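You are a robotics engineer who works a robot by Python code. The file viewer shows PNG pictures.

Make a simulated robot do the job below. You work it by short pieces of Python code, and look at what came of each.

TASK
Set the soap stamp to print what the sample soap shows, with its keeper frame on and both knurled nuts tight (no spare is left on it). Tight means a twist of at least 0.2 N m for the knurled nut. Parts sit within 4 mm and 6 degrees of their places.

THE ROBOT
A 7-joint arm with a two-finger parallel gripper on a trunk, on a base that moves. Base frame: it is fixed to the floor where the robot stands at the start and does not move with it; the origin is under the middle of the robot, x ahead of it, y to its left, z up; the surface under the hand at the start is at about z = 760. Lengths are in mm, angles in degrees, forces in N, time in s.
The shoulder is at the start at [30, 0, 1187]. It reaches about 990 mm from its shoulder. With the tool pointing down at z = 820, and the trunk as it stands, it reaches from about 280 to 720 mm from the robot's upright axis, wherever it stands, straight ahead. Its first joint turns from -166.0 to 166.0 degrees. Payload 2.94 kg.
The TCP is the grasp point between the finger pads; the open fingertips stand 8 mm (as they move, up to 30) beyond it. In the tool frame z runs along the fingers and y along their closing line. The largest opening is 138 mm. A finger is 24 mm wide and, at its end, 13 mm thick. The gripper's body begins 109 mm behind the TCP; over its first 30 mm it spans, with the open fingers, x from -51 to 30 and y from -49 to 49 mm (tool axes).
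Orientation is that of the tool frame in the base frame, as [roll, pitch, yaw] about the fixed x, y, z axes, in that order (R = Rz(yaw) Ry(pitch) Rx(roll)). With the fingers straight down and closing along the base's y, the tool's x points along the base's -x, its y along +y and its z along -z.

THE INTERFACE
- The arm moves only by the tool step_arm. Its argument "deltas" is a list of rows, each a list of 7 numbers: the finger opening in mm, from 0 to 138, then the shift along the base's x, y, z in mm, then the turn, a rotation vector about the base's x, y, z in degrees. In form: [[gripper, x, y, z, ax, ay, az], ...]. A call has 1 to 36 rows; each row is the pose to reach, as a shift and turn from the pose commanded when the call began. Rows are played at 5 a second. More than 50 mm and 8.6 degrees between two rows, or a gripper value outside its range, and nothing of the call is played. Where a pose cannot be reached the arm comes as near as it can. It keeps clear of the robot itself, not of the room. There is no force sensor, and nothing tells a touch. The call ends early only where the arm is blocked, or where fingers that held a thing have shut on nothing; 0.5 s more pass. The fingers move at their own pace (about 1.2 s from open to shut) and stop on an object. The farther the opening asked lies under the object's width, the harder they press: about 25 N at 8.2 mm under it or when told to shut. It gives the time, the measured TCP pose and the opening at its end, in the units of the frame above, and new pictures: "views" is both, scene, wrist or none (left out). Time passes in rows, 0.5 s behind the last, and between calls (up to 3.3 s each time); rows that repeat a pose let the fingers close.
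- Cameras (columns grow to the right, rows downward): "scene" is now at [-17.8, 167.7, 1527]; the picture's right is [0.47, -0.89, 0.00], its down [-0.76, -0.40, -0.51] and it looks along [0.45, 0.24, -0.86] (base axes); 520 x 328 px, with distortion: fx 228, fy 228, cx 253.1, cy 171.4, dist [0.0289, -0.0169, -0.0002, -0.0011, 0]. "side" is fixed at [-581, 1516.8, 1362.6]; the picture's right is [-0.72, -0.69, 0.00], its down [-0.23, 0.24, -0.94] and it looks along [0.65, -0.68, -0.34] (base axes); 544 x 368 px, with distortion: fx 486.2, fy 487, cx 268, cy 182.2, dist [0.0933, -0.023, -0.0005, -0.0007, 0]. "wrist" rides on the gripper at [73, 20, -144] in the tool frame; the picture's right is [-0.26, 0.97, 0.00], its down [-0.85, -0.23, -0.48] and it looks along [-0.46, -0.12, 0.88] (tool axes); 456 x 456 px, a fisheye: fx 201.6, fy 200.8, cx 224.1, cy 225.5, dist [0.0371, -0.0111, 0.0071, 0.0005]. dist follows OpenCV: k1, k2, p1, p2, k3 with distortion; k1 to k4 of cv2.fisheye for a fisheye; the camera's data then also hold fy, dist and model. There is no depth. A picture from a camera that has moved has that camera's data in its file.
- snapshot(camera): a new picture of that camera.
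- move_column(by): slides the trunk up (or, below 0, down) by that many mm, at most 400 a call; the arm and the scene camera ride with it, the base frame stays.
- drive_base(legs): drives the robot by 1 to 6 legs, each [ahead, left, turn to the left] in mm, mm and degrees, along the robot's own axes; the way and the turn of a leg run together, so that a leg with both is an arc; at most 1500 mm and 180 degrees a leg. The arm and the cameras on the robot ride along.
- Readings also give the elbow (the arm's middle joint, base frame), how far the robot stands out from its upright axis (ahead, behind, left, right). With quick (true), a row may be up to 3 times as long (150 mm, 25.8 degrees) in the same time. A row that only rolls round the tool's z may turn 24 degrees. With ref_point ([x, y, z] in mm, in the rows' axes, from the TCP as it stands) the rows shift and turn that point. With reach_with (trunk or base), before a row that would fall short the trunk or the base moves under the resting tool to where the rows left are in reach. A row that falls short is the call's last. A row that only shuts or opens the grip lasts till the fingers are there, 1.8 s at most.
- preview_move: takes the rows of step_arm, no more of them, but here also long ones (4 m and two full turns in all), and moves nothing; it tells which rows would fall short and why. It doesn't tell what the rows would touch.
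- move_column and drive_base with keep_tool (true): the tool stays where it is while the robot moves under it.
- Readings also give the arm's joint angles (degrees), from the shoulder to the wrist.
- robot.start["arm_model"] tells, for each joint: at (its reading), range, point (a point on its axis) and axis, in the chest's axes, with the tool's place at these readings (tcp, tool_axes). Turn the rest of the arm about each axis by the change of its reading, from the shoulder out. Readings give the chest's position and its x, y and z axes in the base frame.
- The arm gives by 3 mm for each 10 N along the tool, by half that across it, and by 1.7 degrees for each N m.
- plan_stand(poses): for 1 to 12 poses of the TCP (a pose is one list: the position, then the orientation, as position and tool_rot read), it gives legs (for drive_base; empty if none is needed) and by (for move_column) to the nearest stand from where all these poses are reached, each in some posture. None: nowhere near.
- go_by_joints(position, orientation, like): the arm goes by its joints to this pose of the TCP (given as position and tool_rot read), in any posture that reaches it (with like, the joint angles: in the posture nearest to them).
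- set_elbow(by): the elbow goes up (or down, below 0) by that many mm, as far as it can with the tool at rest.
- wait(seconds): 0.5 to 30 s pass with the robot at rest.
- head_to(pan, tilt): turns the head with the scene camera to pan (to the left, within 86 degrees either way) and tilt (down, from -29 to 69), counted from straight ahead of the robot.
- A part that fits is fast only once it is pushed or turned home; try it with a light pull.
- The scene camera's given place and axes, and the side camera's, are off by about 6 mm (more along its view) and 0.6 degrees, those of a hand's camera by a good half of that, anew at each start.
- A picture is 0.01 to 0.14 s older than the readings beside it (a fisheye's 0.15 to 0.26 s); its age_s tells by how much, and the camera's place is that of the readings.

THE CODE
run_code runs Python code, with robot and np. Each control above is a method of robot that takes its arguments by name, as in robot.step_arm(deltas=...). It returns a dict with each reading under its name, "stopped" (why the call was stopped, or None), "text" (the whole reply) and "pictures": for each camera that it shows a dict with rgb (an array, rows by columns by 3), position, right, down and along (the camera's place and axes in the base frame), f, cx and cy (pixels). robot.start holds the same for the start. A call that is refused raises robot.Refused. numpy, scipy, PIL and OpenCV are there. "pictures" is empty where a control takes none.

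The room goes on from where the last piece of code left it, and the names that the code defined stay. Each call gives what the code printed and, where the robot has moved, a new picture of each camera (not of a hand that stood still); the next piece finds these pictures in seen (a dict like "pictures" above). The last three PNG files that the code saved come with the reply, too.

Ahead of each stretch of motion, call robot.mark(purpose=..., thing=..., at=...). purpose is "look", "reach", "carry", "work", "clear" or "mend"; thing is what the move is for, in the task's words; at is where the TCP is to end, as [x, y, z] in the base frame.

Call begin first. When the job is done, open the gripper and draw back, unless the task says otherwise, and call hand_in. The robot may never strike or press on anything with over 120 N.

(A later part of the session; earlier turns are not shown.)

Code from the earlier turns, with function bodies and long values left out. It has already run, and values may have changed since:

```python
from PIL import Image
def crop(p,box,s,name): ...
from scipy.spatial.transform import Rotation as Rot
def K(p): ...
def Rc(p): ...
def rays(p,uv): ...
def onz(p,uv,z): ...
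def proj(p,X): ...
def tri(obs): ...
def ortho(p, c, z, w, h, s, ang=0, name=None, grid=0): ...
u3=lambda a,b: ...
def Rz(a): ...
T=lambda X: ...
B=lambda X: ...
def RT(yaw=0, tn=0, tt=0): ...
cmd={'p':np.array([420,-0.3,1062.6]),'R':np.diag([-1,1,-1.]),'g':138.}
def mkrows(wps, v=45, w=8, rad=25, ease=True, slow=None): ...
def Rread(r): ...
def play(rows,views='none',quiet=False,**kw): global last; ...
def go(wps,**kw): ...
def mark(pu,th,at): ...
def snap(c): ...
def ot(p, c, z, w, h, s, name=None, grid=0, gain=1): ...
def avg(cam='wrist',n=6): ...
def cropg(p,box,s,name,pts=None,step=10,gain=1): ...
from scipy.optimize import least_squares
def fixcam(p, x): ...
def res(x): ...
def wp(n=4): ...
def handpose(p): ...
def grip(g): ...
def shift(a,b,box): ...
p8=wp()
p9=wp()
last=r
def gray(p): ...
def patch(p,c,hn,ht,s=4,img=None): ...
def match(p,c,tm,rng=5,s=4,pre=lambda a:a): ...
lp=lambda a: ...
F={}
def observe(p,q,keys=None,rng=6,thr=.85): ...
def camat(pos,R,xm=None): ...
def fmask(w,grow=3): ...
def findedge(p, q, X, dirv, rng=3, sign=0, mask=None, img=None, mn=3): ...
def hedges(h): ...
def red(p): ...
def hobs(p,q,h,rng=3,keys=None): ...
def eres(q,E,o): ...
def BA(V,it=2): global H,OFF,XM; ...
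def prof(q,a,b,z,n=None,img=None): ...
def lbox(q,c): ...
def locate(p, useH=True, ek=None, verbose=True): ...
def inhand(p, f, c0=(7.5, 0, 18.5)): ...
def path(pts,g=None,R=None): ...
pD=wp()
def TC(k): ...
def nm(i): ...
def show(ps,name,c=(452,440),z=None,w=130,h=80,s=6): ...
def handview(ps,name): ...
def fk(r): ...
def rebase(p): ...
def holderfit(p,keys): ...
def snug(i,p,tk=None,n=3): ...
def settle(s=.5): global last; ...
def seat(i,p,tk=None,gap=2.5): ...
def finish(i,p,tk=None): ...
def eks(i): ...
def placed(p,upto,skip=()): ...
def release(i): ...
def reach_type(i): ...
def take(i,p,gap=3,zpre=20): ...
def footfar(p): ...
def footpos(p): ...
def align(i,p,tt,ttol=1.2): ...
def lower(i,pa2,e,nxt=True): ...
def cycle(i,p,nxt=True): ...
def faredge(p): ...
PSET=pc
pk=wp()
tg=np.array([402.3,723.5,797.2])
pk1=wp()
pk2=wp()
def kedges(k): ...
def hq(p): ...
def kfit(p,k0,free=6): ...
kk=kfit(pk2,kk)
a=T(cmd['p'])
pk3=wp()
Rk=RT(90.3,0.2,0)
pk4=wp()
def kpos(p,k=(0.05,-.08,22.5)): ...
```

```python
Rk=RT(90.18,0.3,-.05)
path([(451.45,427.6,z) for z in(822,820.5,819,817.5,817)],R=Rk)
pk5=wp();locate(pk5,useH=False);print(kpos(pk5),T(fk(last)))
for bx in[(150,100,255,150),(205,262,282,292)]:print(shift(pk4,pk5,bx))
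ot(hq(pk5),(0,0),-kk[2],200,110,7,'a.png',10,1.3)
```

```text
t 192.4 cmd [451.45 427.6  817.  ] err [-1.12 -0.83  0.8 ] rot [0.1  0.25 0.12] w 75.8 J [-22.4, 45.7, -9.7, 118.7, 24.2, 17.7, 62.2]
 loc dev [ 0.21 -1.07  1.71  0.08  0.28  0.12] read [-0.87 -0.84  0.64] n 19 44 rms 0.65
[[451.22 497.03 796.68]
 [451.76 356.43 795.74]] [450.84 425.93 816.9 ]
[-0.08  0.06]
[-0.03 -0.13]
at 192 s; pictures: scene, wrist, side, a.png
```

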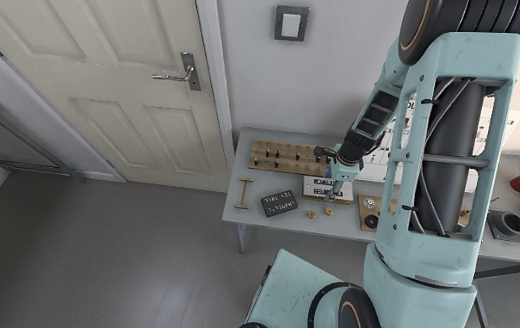

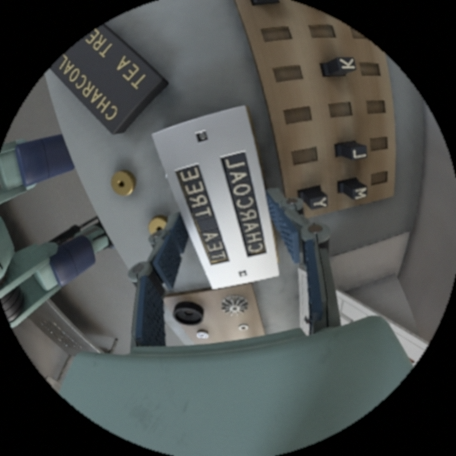

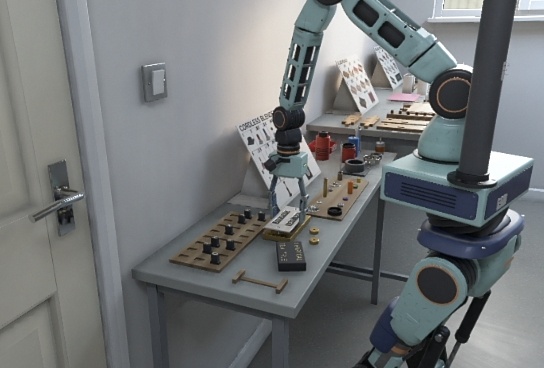

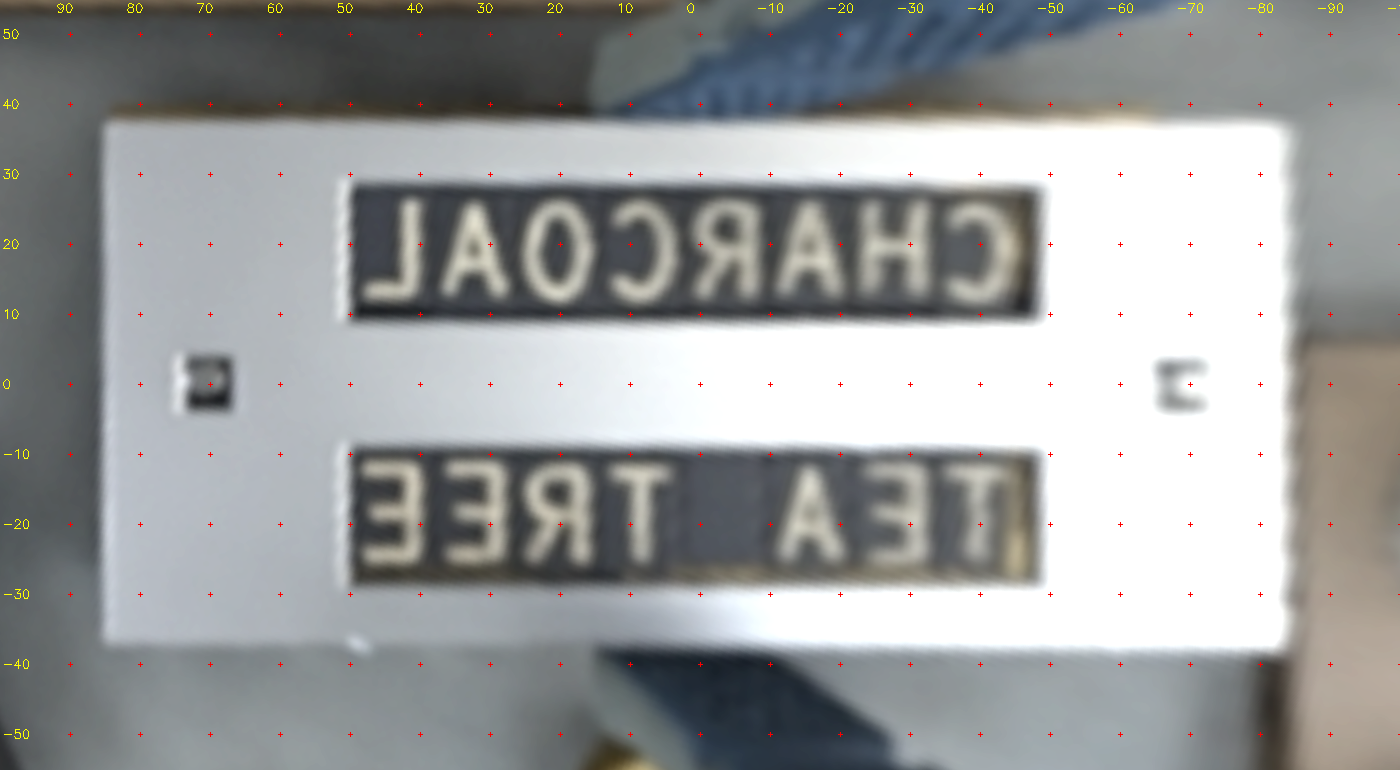

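```python
Rk=RT(90.1,0.15,-.1)
path([(451.85,428.0,z) for z in(814,810,806.5,804,803,802.7)],R=Rk)
pk6=wp();locate(pk6,useH=False);print(kpos(pk6),T(fk(last)))
for bx in[(150,100,255,128),(205,275,282,292)]:print(shift(pk4,pk6,bx))
ot(hq(pk6),(0,0),-kk[2],200,110,7,'a.png',10,1.3)
crop(avg('side',12),(255,195,325,250),16,'c.png')
```

```text
t 193.8 cmd [451.85 428.   802.7 ] err [-0.41 -0.25  3.2 ] rot [0.05 0.1  0.2 ] w 75.8 J [-22.2, 47.5, -8.9, 118.2, 24.7, 16.1, 62.1]
 loc dev [-0.33  0.22  2.78  0.01  0.16  0.22] read [-1.22 -0.2   3.56] n 18 42 rms 0.90
[[451.12 498.63 783.17]
 [451.72 358.03 782.79]] [451.54 429.19 805.13]
[ 0.03 -0.05]
[-0.84  0.07]
at 194 s; pictures: scene, wrist, side, a.png, c.png
```

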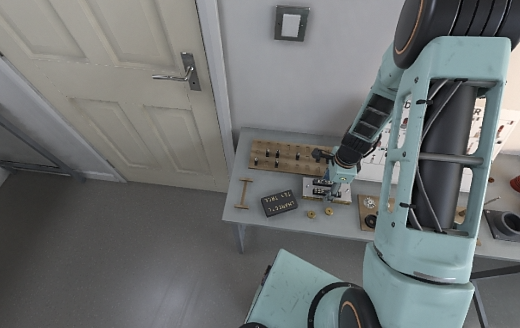

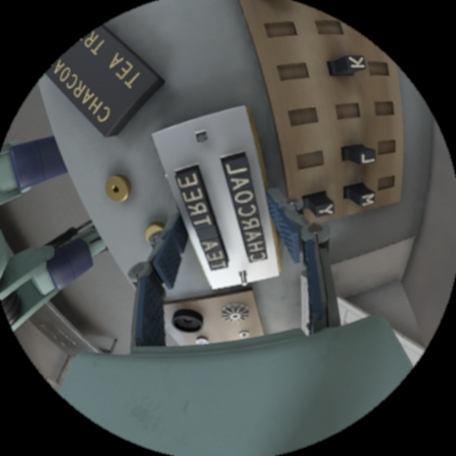

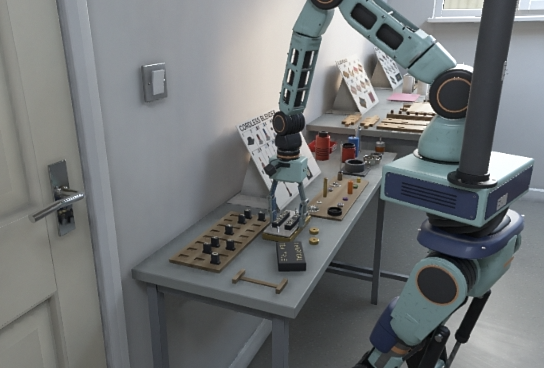

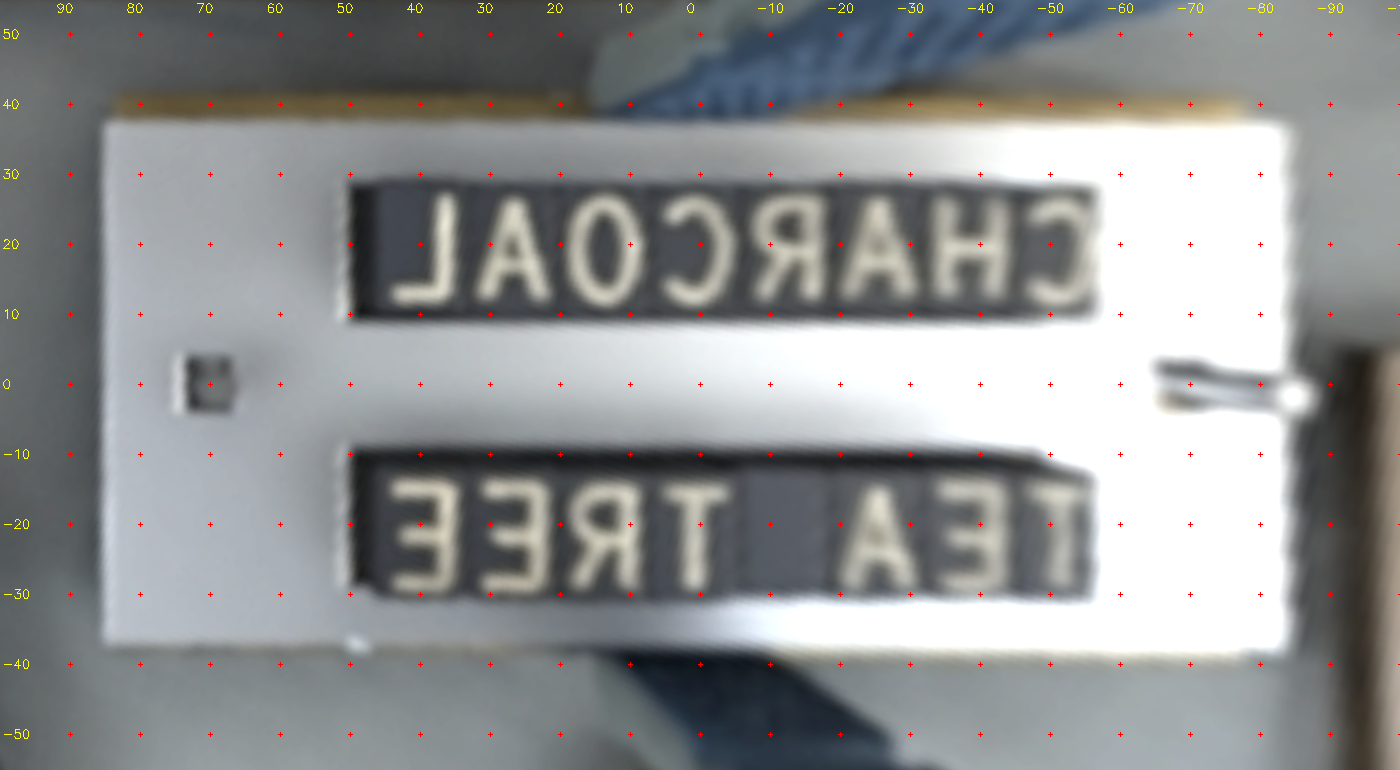

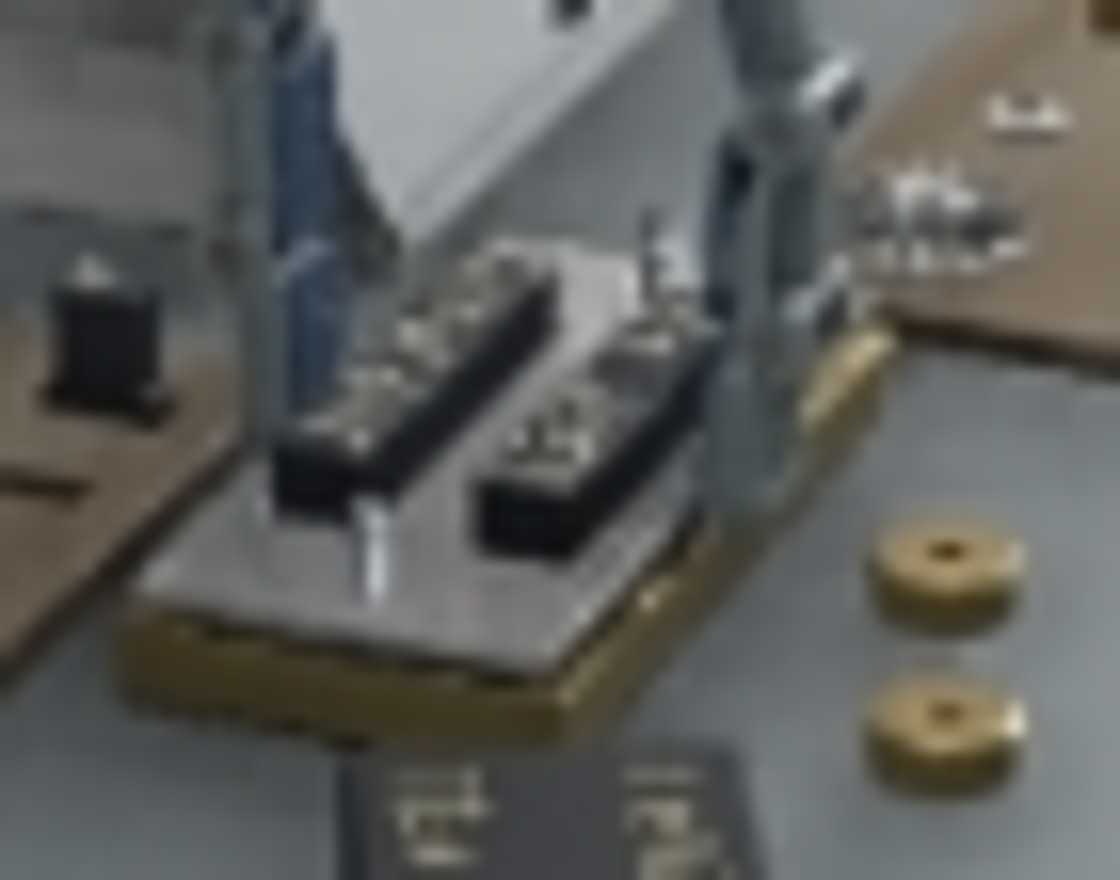

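```python
path([(452,427.8,801.3),(452,427.8,801)])
pk7=wp();locate(pk7,useH=False);print(kpos(pk7),T(fk(last)))
mark('clear','keeper frame',(452,428,835))
play([[cmd['g'],0,0,1.5,0,0,0],[84,0,0,2,0,0,0]])
pk8=wp();locate(pk8,ek=['far','near'])
h=T(pk8['q']['hp']);k8=kfit(pk8,np.r_[427.3-h[1],452-h[0],h[2]-780.5,0,.8,0,kk[6:]]);print(h,h[2]-k8[2])
ot(pk8['q'],(452,427),780.3,200,110,7,'a.png',10,1.3)
crop(avg('side',12),(255,195,325,250),16,'c.png')
```

```text
t 194.4 cmd [452.  427.8 801. ] err [-0.47 -0.09  4.9 ] rot [0.05 0.1  0.2 ] w 75.8 J [-22.1, 47.6, -8.9, 118.1, 24.7, 16.2, 62.1]
 loc dev [-0.47  0.38  4.46  0.04  0.16  0.23] read [-1.29 -0.04  5.29] n 18 42 rms 0.87
[[451.12 498.61 783.2 ]
 [451.73 358.01 782.72]] [451.21 428.76 804.82]
t 195.1 cmd [452.  427.8 803. ] err [ 1.23 -0.4  -0.4 ] rot [0.05 0.1  0.1 ] w 84.1 J [-21.9, 47.8, -8.8, 118.1, 24.7, 15.9, 61.9]
 loc dev [-0.   -0.39  0.58  0.06  0.2   0.24] read [-0.09 -0.2   0.55] n 18 83 rms 1.21
 keeper [  1.07   0.01  20.75  -0.21  -0.05  -0.27 169.53  75.5  101.67  19.46  19.  ] 171 rms 2.17
[452.   427.41 803.58] 782.8326134769876
at 195 s; pictures: scene, wrist, side, a.png, c.png
```

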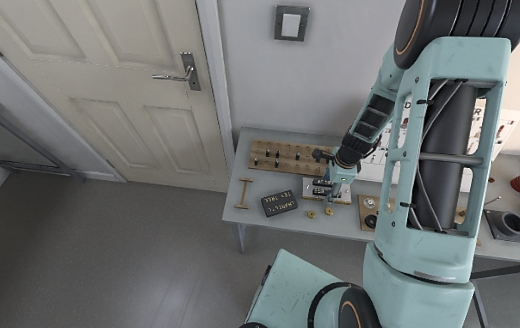

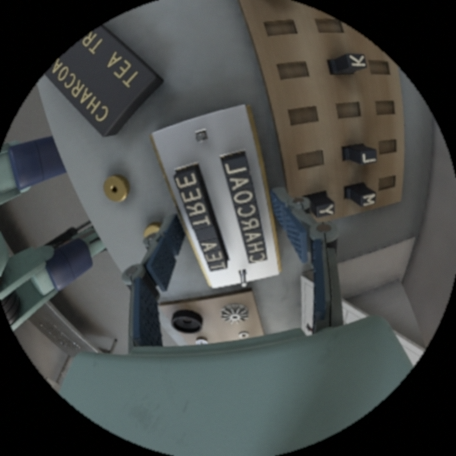

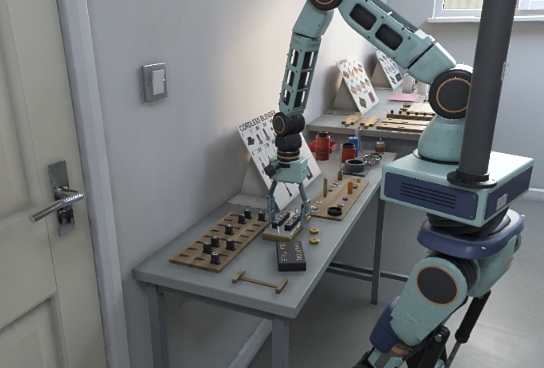

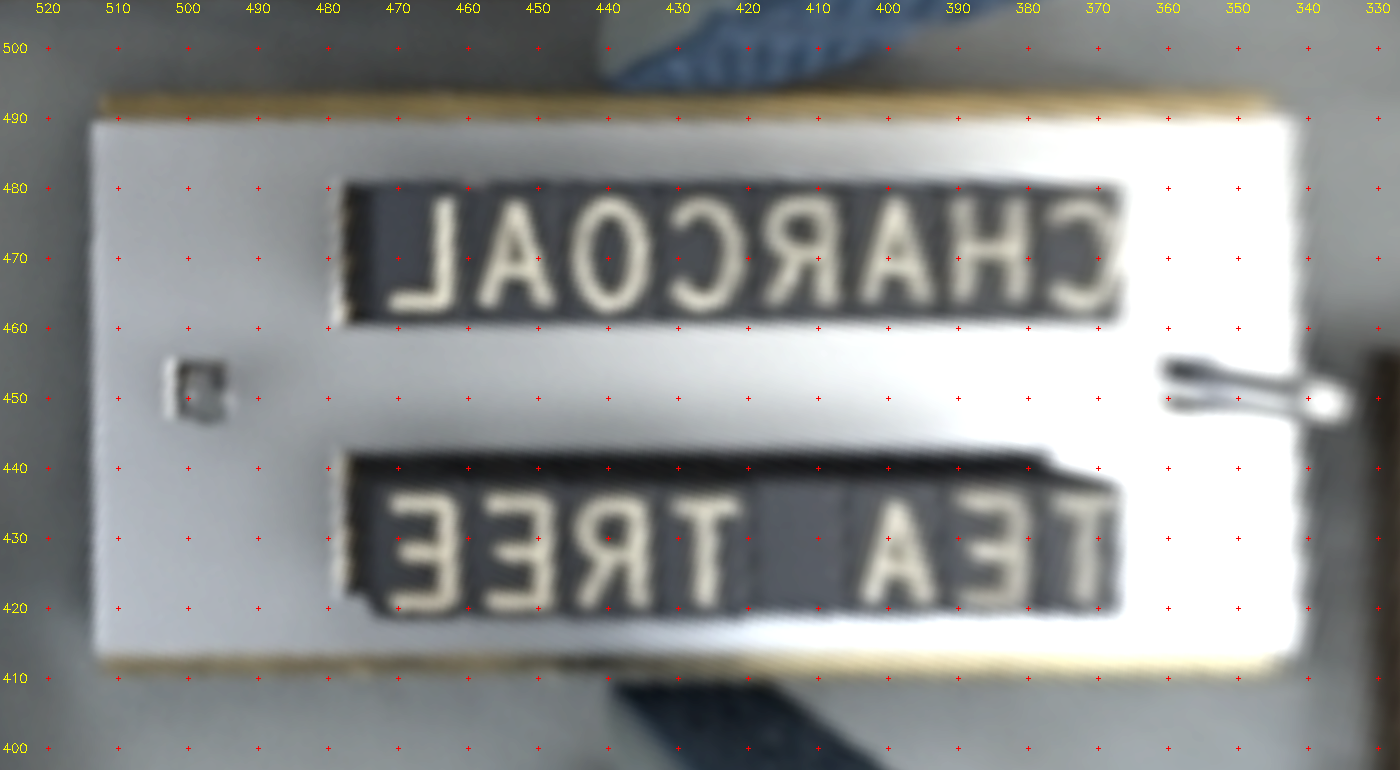

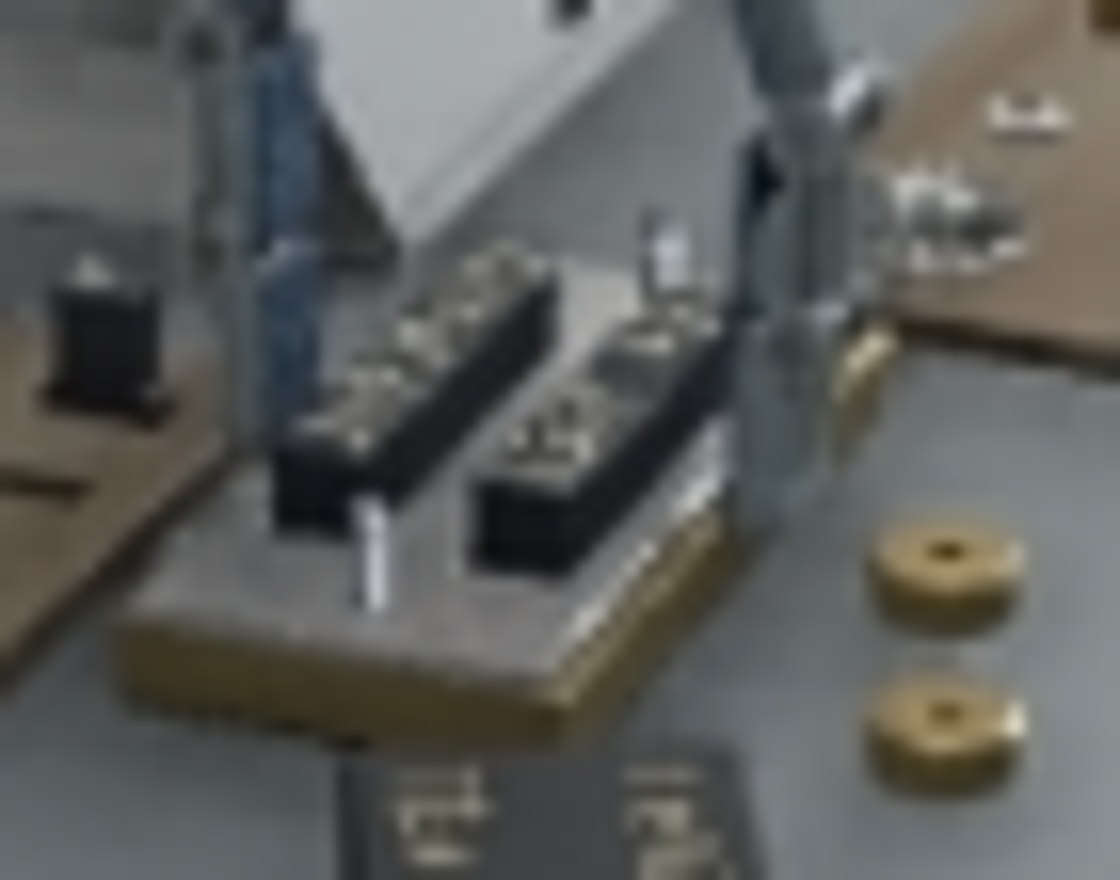

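```python
N2=F['n2']['X'].copy();N1=F['n1']['X'].copy();print(N1,N2)
a=T(cmd['p']);mark('reach','knurled nut',(N2[0],N2[1]-7,795))
go([((a[0],a[1],842),None,84),((N2[0],N2[1]-7,842),RT(90,.1,-.15),35),((N2[0],N2[1]-7,807),None,35)],v=[16,22,14],rad=9)
pn=wp();locate(pn,ek=['near'])
def circ(p,q,c,r,rng=3,sign=-1,img=None,arc=(0,360),fixr=False):
    c=np.array(c,float);m=fmask(p['read']['width'],1);th=np.radians(np.linspace(*arc,41));U=np.c_[np.cos(th),np.sin(th),0*th]
    for it in range(2):
        uv,nr,ok=findedge(p,q,c+r*U,U,rng,sign,m,img,2);Y=T(onz(q,uv,c[2]))[ok]
        s=least_squares(lambda x:np.r_[np.hypot(Y[:,0]-x[0],Y[:,1]-x[1])-x[2],(x[2]-r)*(100 if fixr else 0)],[c[0],c[1],r],loss='soft_l1',f_scale=.2);c[:2]=s.x[:2];r=s.x[2]
    return c,r,ok.sum()
ot(pn['q'],(370,445),770,130,70,10,'a.png',10,1.3)
ot(PSET['q'],(370,445),770,130,70,10,'b.png',10,1.3)
Image.fromarray(np.vstack([np.hstack([ot(p['q'],(452,t),799.5,30,30,10,None,5,1.1) for p in(p8,p9,pD,pk8,pn)]) for t in(357,497.6)])).save('c.png')
```

```text
[354.89 478.03 769.66] [374.89 417.78 769.78]
t 197.6 cmd [374.89 410.78 807.  ] err [ 0.34 -0.27  0.7 ] rot [-0.1  -0.05 -0.2 ] w 35.2 J [-13.1, 43.2, -3.1, 132.2, 25.6, 5.0, 55.6]
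 loc dev [ 0.41 -0.06  1.58  0.    0.09 -0.03] read [-0.66  0.26  0.86] n 19 48 rms 0.91
at 198 s; pictures: scene, wrist, side, a.png, b.png, c.png
```

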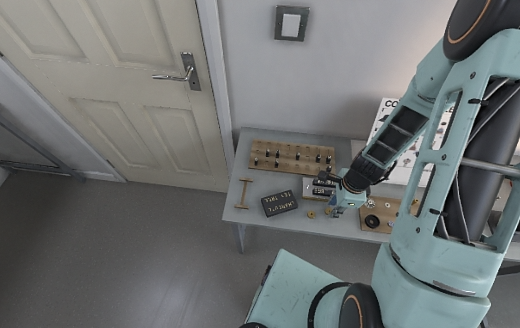

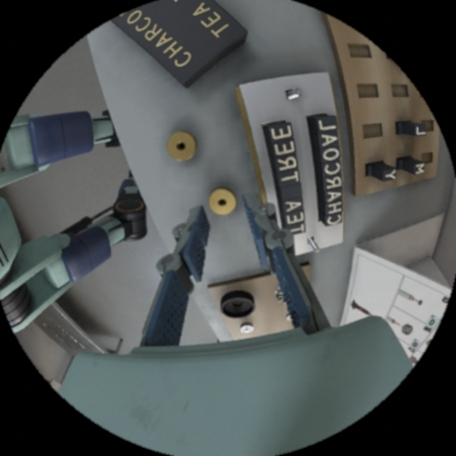

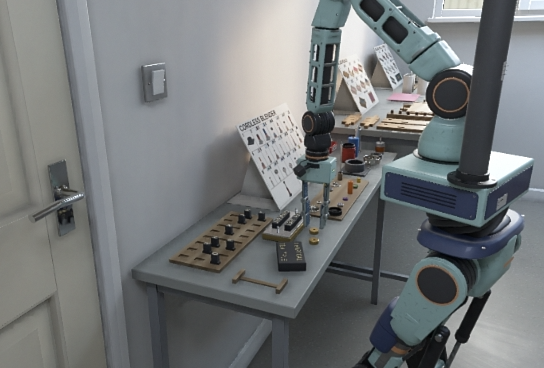

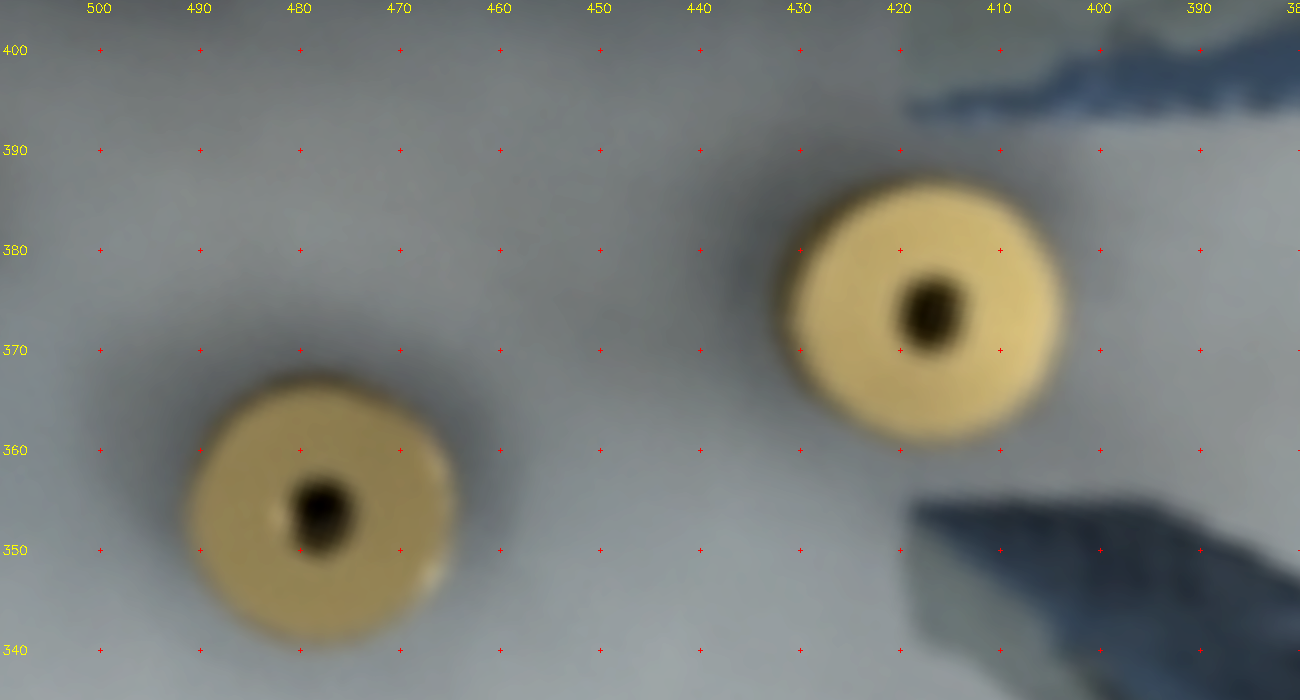

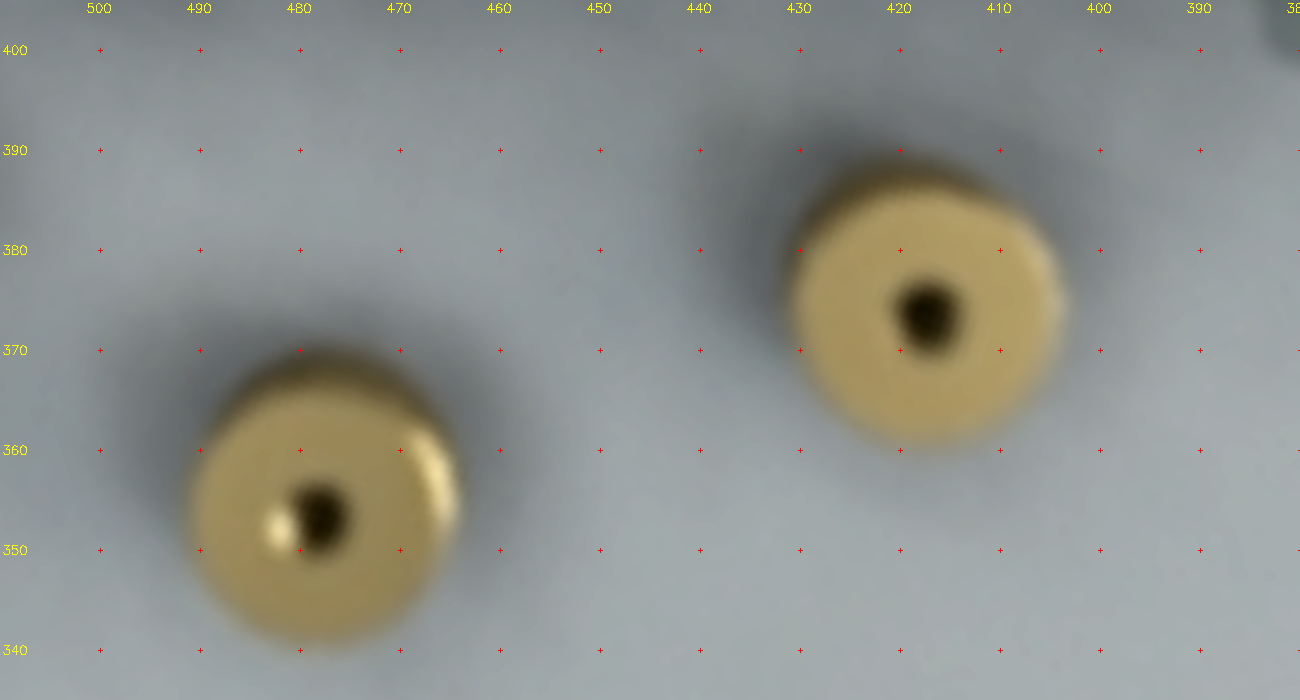

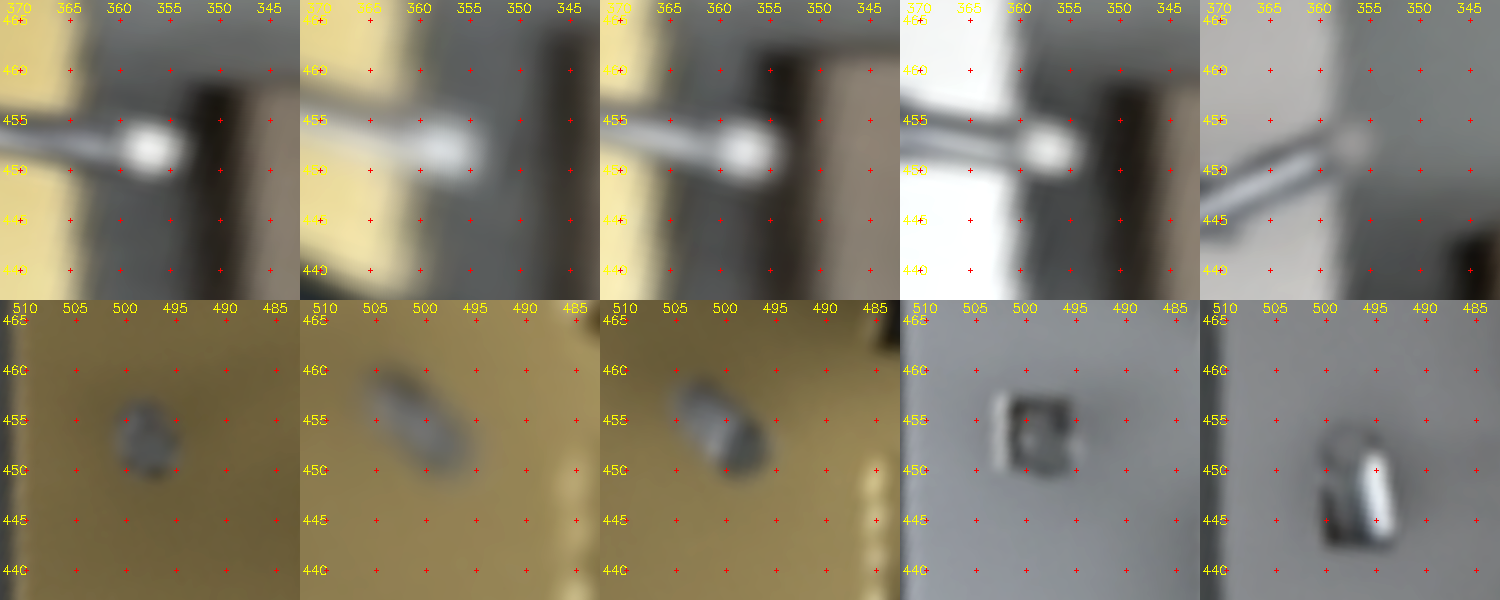

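```python
SR=np.array([452.1,357.2]);SL=np.array([452.0,497.9])
tg=np.array([373.5,410,794.3]);path([tg+(0,0,6),tg+(0,0,1.5),tg],g=33)
r=grip(19);NUT2=F.pop('n2');pn1=wp();locate(pn1,ek=['near']);h=T(pn1['q']['hp']);NZ=h[2]-770;print(h,NZ)
def hole(p,c0,z=None):
    q=hq(p);z=NZ if z is None else z
    c,r_,n=circ(p,q,(c0[1],c0[0],-z),3.4,2.5,1,red(p));return np.array([c[1],c[0]]),r_,n
NH,rr,n_=hole(pn1,(417-h[1],0));print(NH,rr,n_)
mark('carry','knurled nut',(SR[0],SR[1]-7,820))
a=T(cmd['p']);tg=np.array([SR[0]-NH[1],SR[1]-NH[0],800+10+NZ+4])
go([((a[0],a[1],852),None,None),((tg[0],tg[1],852),None,None),(tg,None,None)],v=[18,26,6],rad=9)
pn2=wp();locate(pn2,ek=['near','far']);NH,rr,n_=hole(pn2,NH);print(NH,rr,n_)
def nutpos(p,dz=10):
    q=p['q'];return T(q['hp']+q['hR']@[NH[0],NH[1],NZ+dz])
print(nutpos(pn2))
def nutview(ps,name,z=None): Image.fromarray(np.hstack([ot(hq(p),(0,5),-(NZ if z is None else z),56,50,9,None,5,1.3) for p in ps])).save(name)
nutview((pn1,pn2),'a.png');crop(avg('side',12),(255,195,325,250),16,'c.png')
```

```text
t 198.4 cmd [373.5 410.  794.3] err [2.26 0.22 1.3 ] rot [-0.1  -0.05 -0.2 ] w 32.4 J [-11.8, 45.5, -1.9, 131.5, 25.6, 3.2, 55.1]
t 199.4 cmd [373.5 410.  794.3] err [ 1.04 -0.19  0.9 ] rot [-0.   -0.05 -0.1 ] w 25.5 J [-11.7, 45.6, -1.8, 131.5, 25.6, 3.0, 55.1]
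 loc dev [ 0.52  0.13  0.5  -0.01  0.06  0.02] read [-0.18 -0.1   0.47] n 17 50 rms 0.82
[374.02 410.13 794.8 ] 24.80394878296852
[ 6.63 -0.3 ] 3.266852479987858 41
t 202.1 cmd [452.4  350.57 838.8 ] err [1.28 0.22 0.7 ] rot [-0.1   0.05 -0.3 ] w 25.5 J [-13.6, 43.4, -11.5, 116.9, 22.1, 21.5, 54.7]
 loc dev [ 0.56 -0.26  0.64 -0.15  0.08 -0.09] read [ 0.17 -0.33  0.54] n 18 85 rms 1.11
[ 7.06 -0.36] 3.6933045005673324 28
[452.65 357.34 804.64]
at 202 s; pictures: scene, wrist, side, a.png, c.png
```

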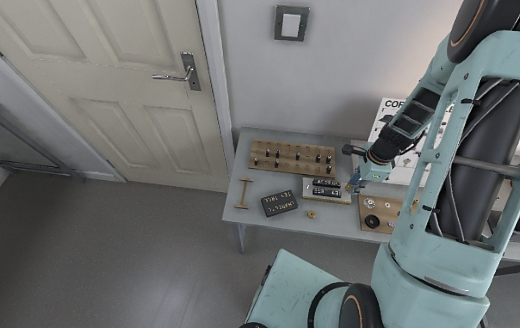

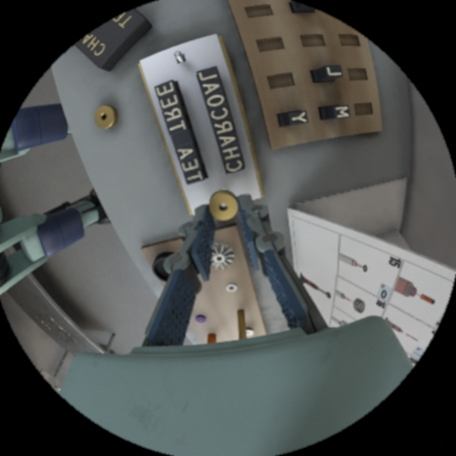

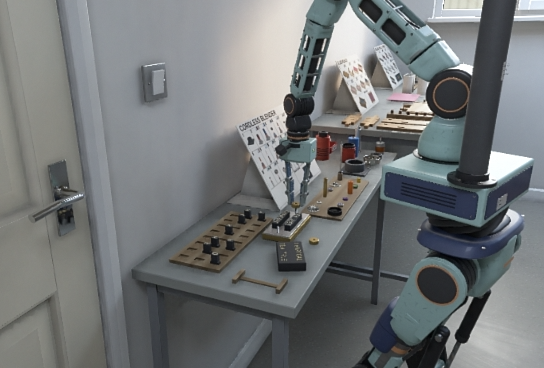

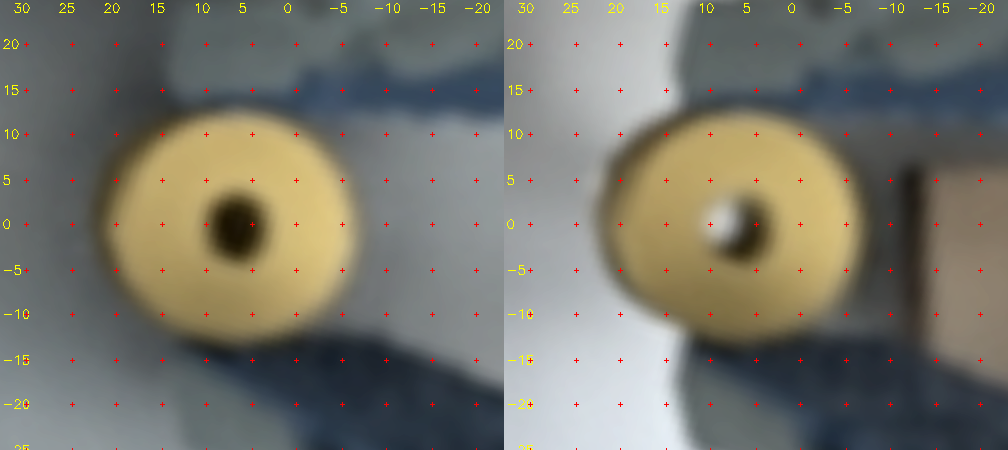

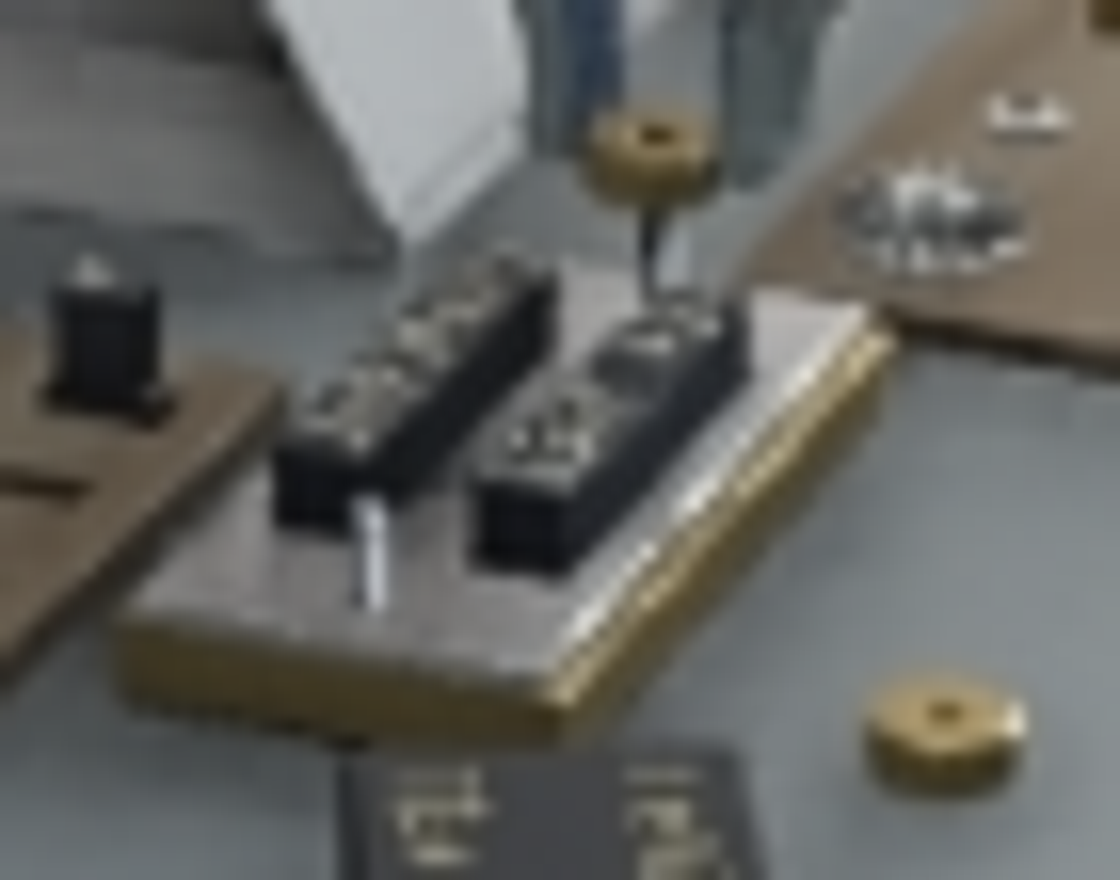

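```python
NH=np.array([6.63,-.3]);locate(pn2,useH=False);f=nutpos(pn2);print(f)
a=T(cmd['p'])+np.r_[(SR-f[:2])*.8,0]
path([a-(0,0,z) for z in(1.5,3,4.8,6.5,7.8,8)])
pn3=wp();locate(pn3,useH=False);print(nutpos(pn3),T(fk(last)))
nutview((pn2,pn3),'a.png');crop(avg('side',12),(255,195,325,250),16,'c.png')
```

```text
loc dev [ 0.58 -0.31  0.33 -0.09  0.03 -0.07] read [ 0.17 -0.33  0.54] n 18 42 rms 0.54
[452.75 356.9  804.33]
t 203.4 cmd [451.87 350.81 830.8 ] err [ 0.74 -0.59  0.7 ] rot [-0.1  -0.05 -0.1 ] w 25.5 J [-13.1, 44.6, -10.9, 116.7, 22.4, 20.5, 54.4]
 loc dev [ 0.08 -0.32  0.28 -0.04 -0.03 -0.07] read [ 0.31 -0.19  0.73] n 18 42 rms 0.58
[451.77 357.16 796.29] [452.36 349.59 831.03]
at 203 s; pictures: scene, wrist, side, a.png, c.png
```

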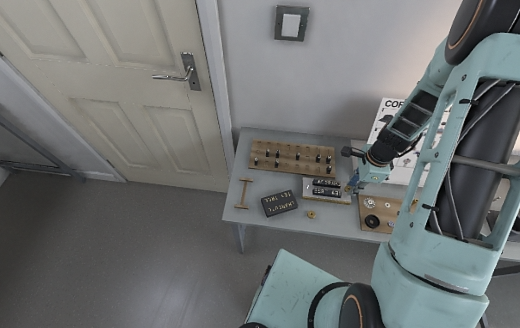

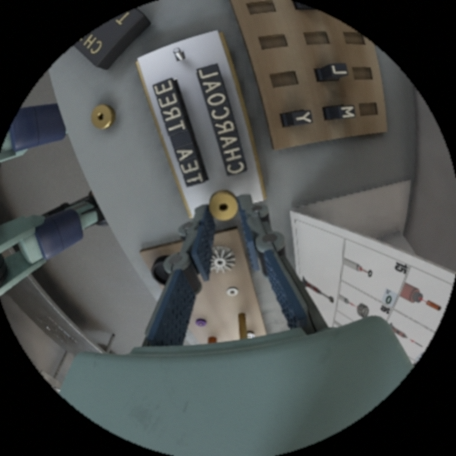

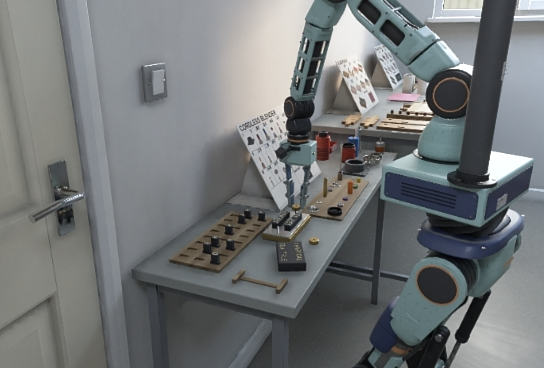

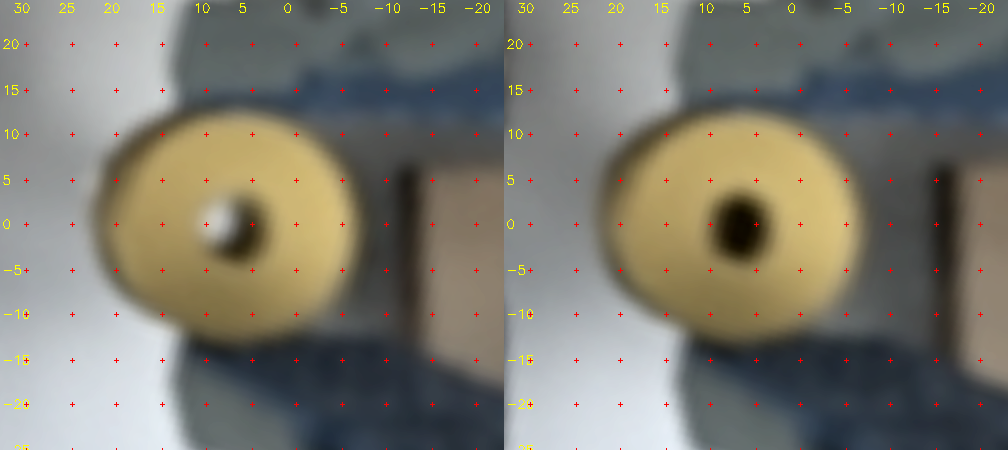

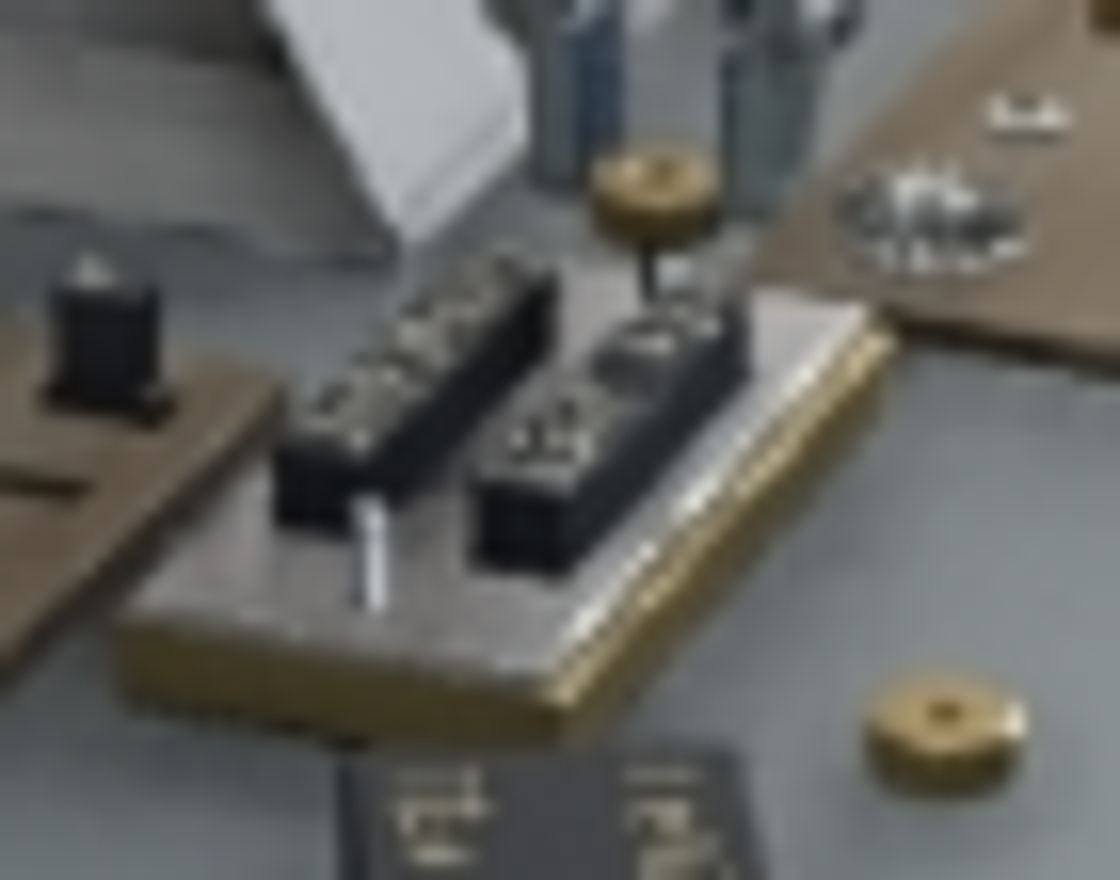

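```python
ps=[pn3]
for it in range(4):
    a=T(cmd['p']);path([a-(0,0,z) for z in(2,3.3,3.5)])
    p=wp();locate(p,useH=False);ps.append(p);sh=shift(pn3,p,(212,192,236,203));print(nutpos(p),T(fk(last)),sh)
    if p['d'][2]>2.2 or np.abs(sh).max()>.4:break
nutview(ps[-3:],'a.png');crop(avg('side',12),(255,195,325,250),16,'c.png')
```

```text
t 204.2 cmd [451.87 350.81 827.3 ] err [ 0.14 -1.64 -1.6 ] rot [-0.   -0.15 -0.2 ] w 25.5 J [-13.0, 45.1, -10.6, 116.7, 22.6, 19.9, 54.3]
 loc dev [ 0.03 -0.5  -0.13 -0.03 -0.08 -0.07] read [-0.44 -0.5  -0.72] n 18 42 rms 0.63
[451.75 356.99 792.38] [452.22 350.65 827.1 ] [ 0.   -0.13]
t 204.9 cmd [451.87 350.81 823.8 ] err [ 0.6  -0.11  0.6 ] rot [-0.2  -0.05 -0.1 ] w 25.5 J [-12.8, 45.5, -10.4, 116.5, 22.7, 19.7, 54.2]
 loc dev [ 0.02  0.22  1.26 -0.12 -0.01 -0.04] read [-0.42 -0.31  0.79] n 18 42 rms 0.63
[451.7  357.65 790.25] [452.57 350.71 824.57] [-0.05 -0.26]
t 206.4 cmd [451.87 350.81 820.3 ] err [1.36 0.79 1.7 ] rot [-0.2   0.15 -0.2 ] w 24.7 J [-13.1, 46.0, -10.5, 116.3, 22.8, 19.5, 54.4]
 loc dev [ 0.51  0.86  1.06 -0.16  0.14 -0.07] read [0.22 1.17 1.7 ] n 17 40 rms 0.59
[452.1  358.27 786.56] [452.61 351.1  821.51] [0.03 0.36]
t 207.1 cmd [451.87 350.81 816.8 ] err [0.09 0.83 3.4 ] rot [-0.2   0.15 -0.  ] w 24.7 J [-12.8, 46.3, -10.3, 116.0, 22.8, 19.6, 54.2]
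 loc dev [ 0.47  0.6   3.47 -0.06  0.17 -0.03] read [-0.05  0.59  3.69] n 17 40 rms 0.60
[452.04 358.06 785.47] [453.3  351.6  820.61] [-0.31  0.2 ]
at 207 s; pictures: scene, wrist, side, a.png, c.png
```

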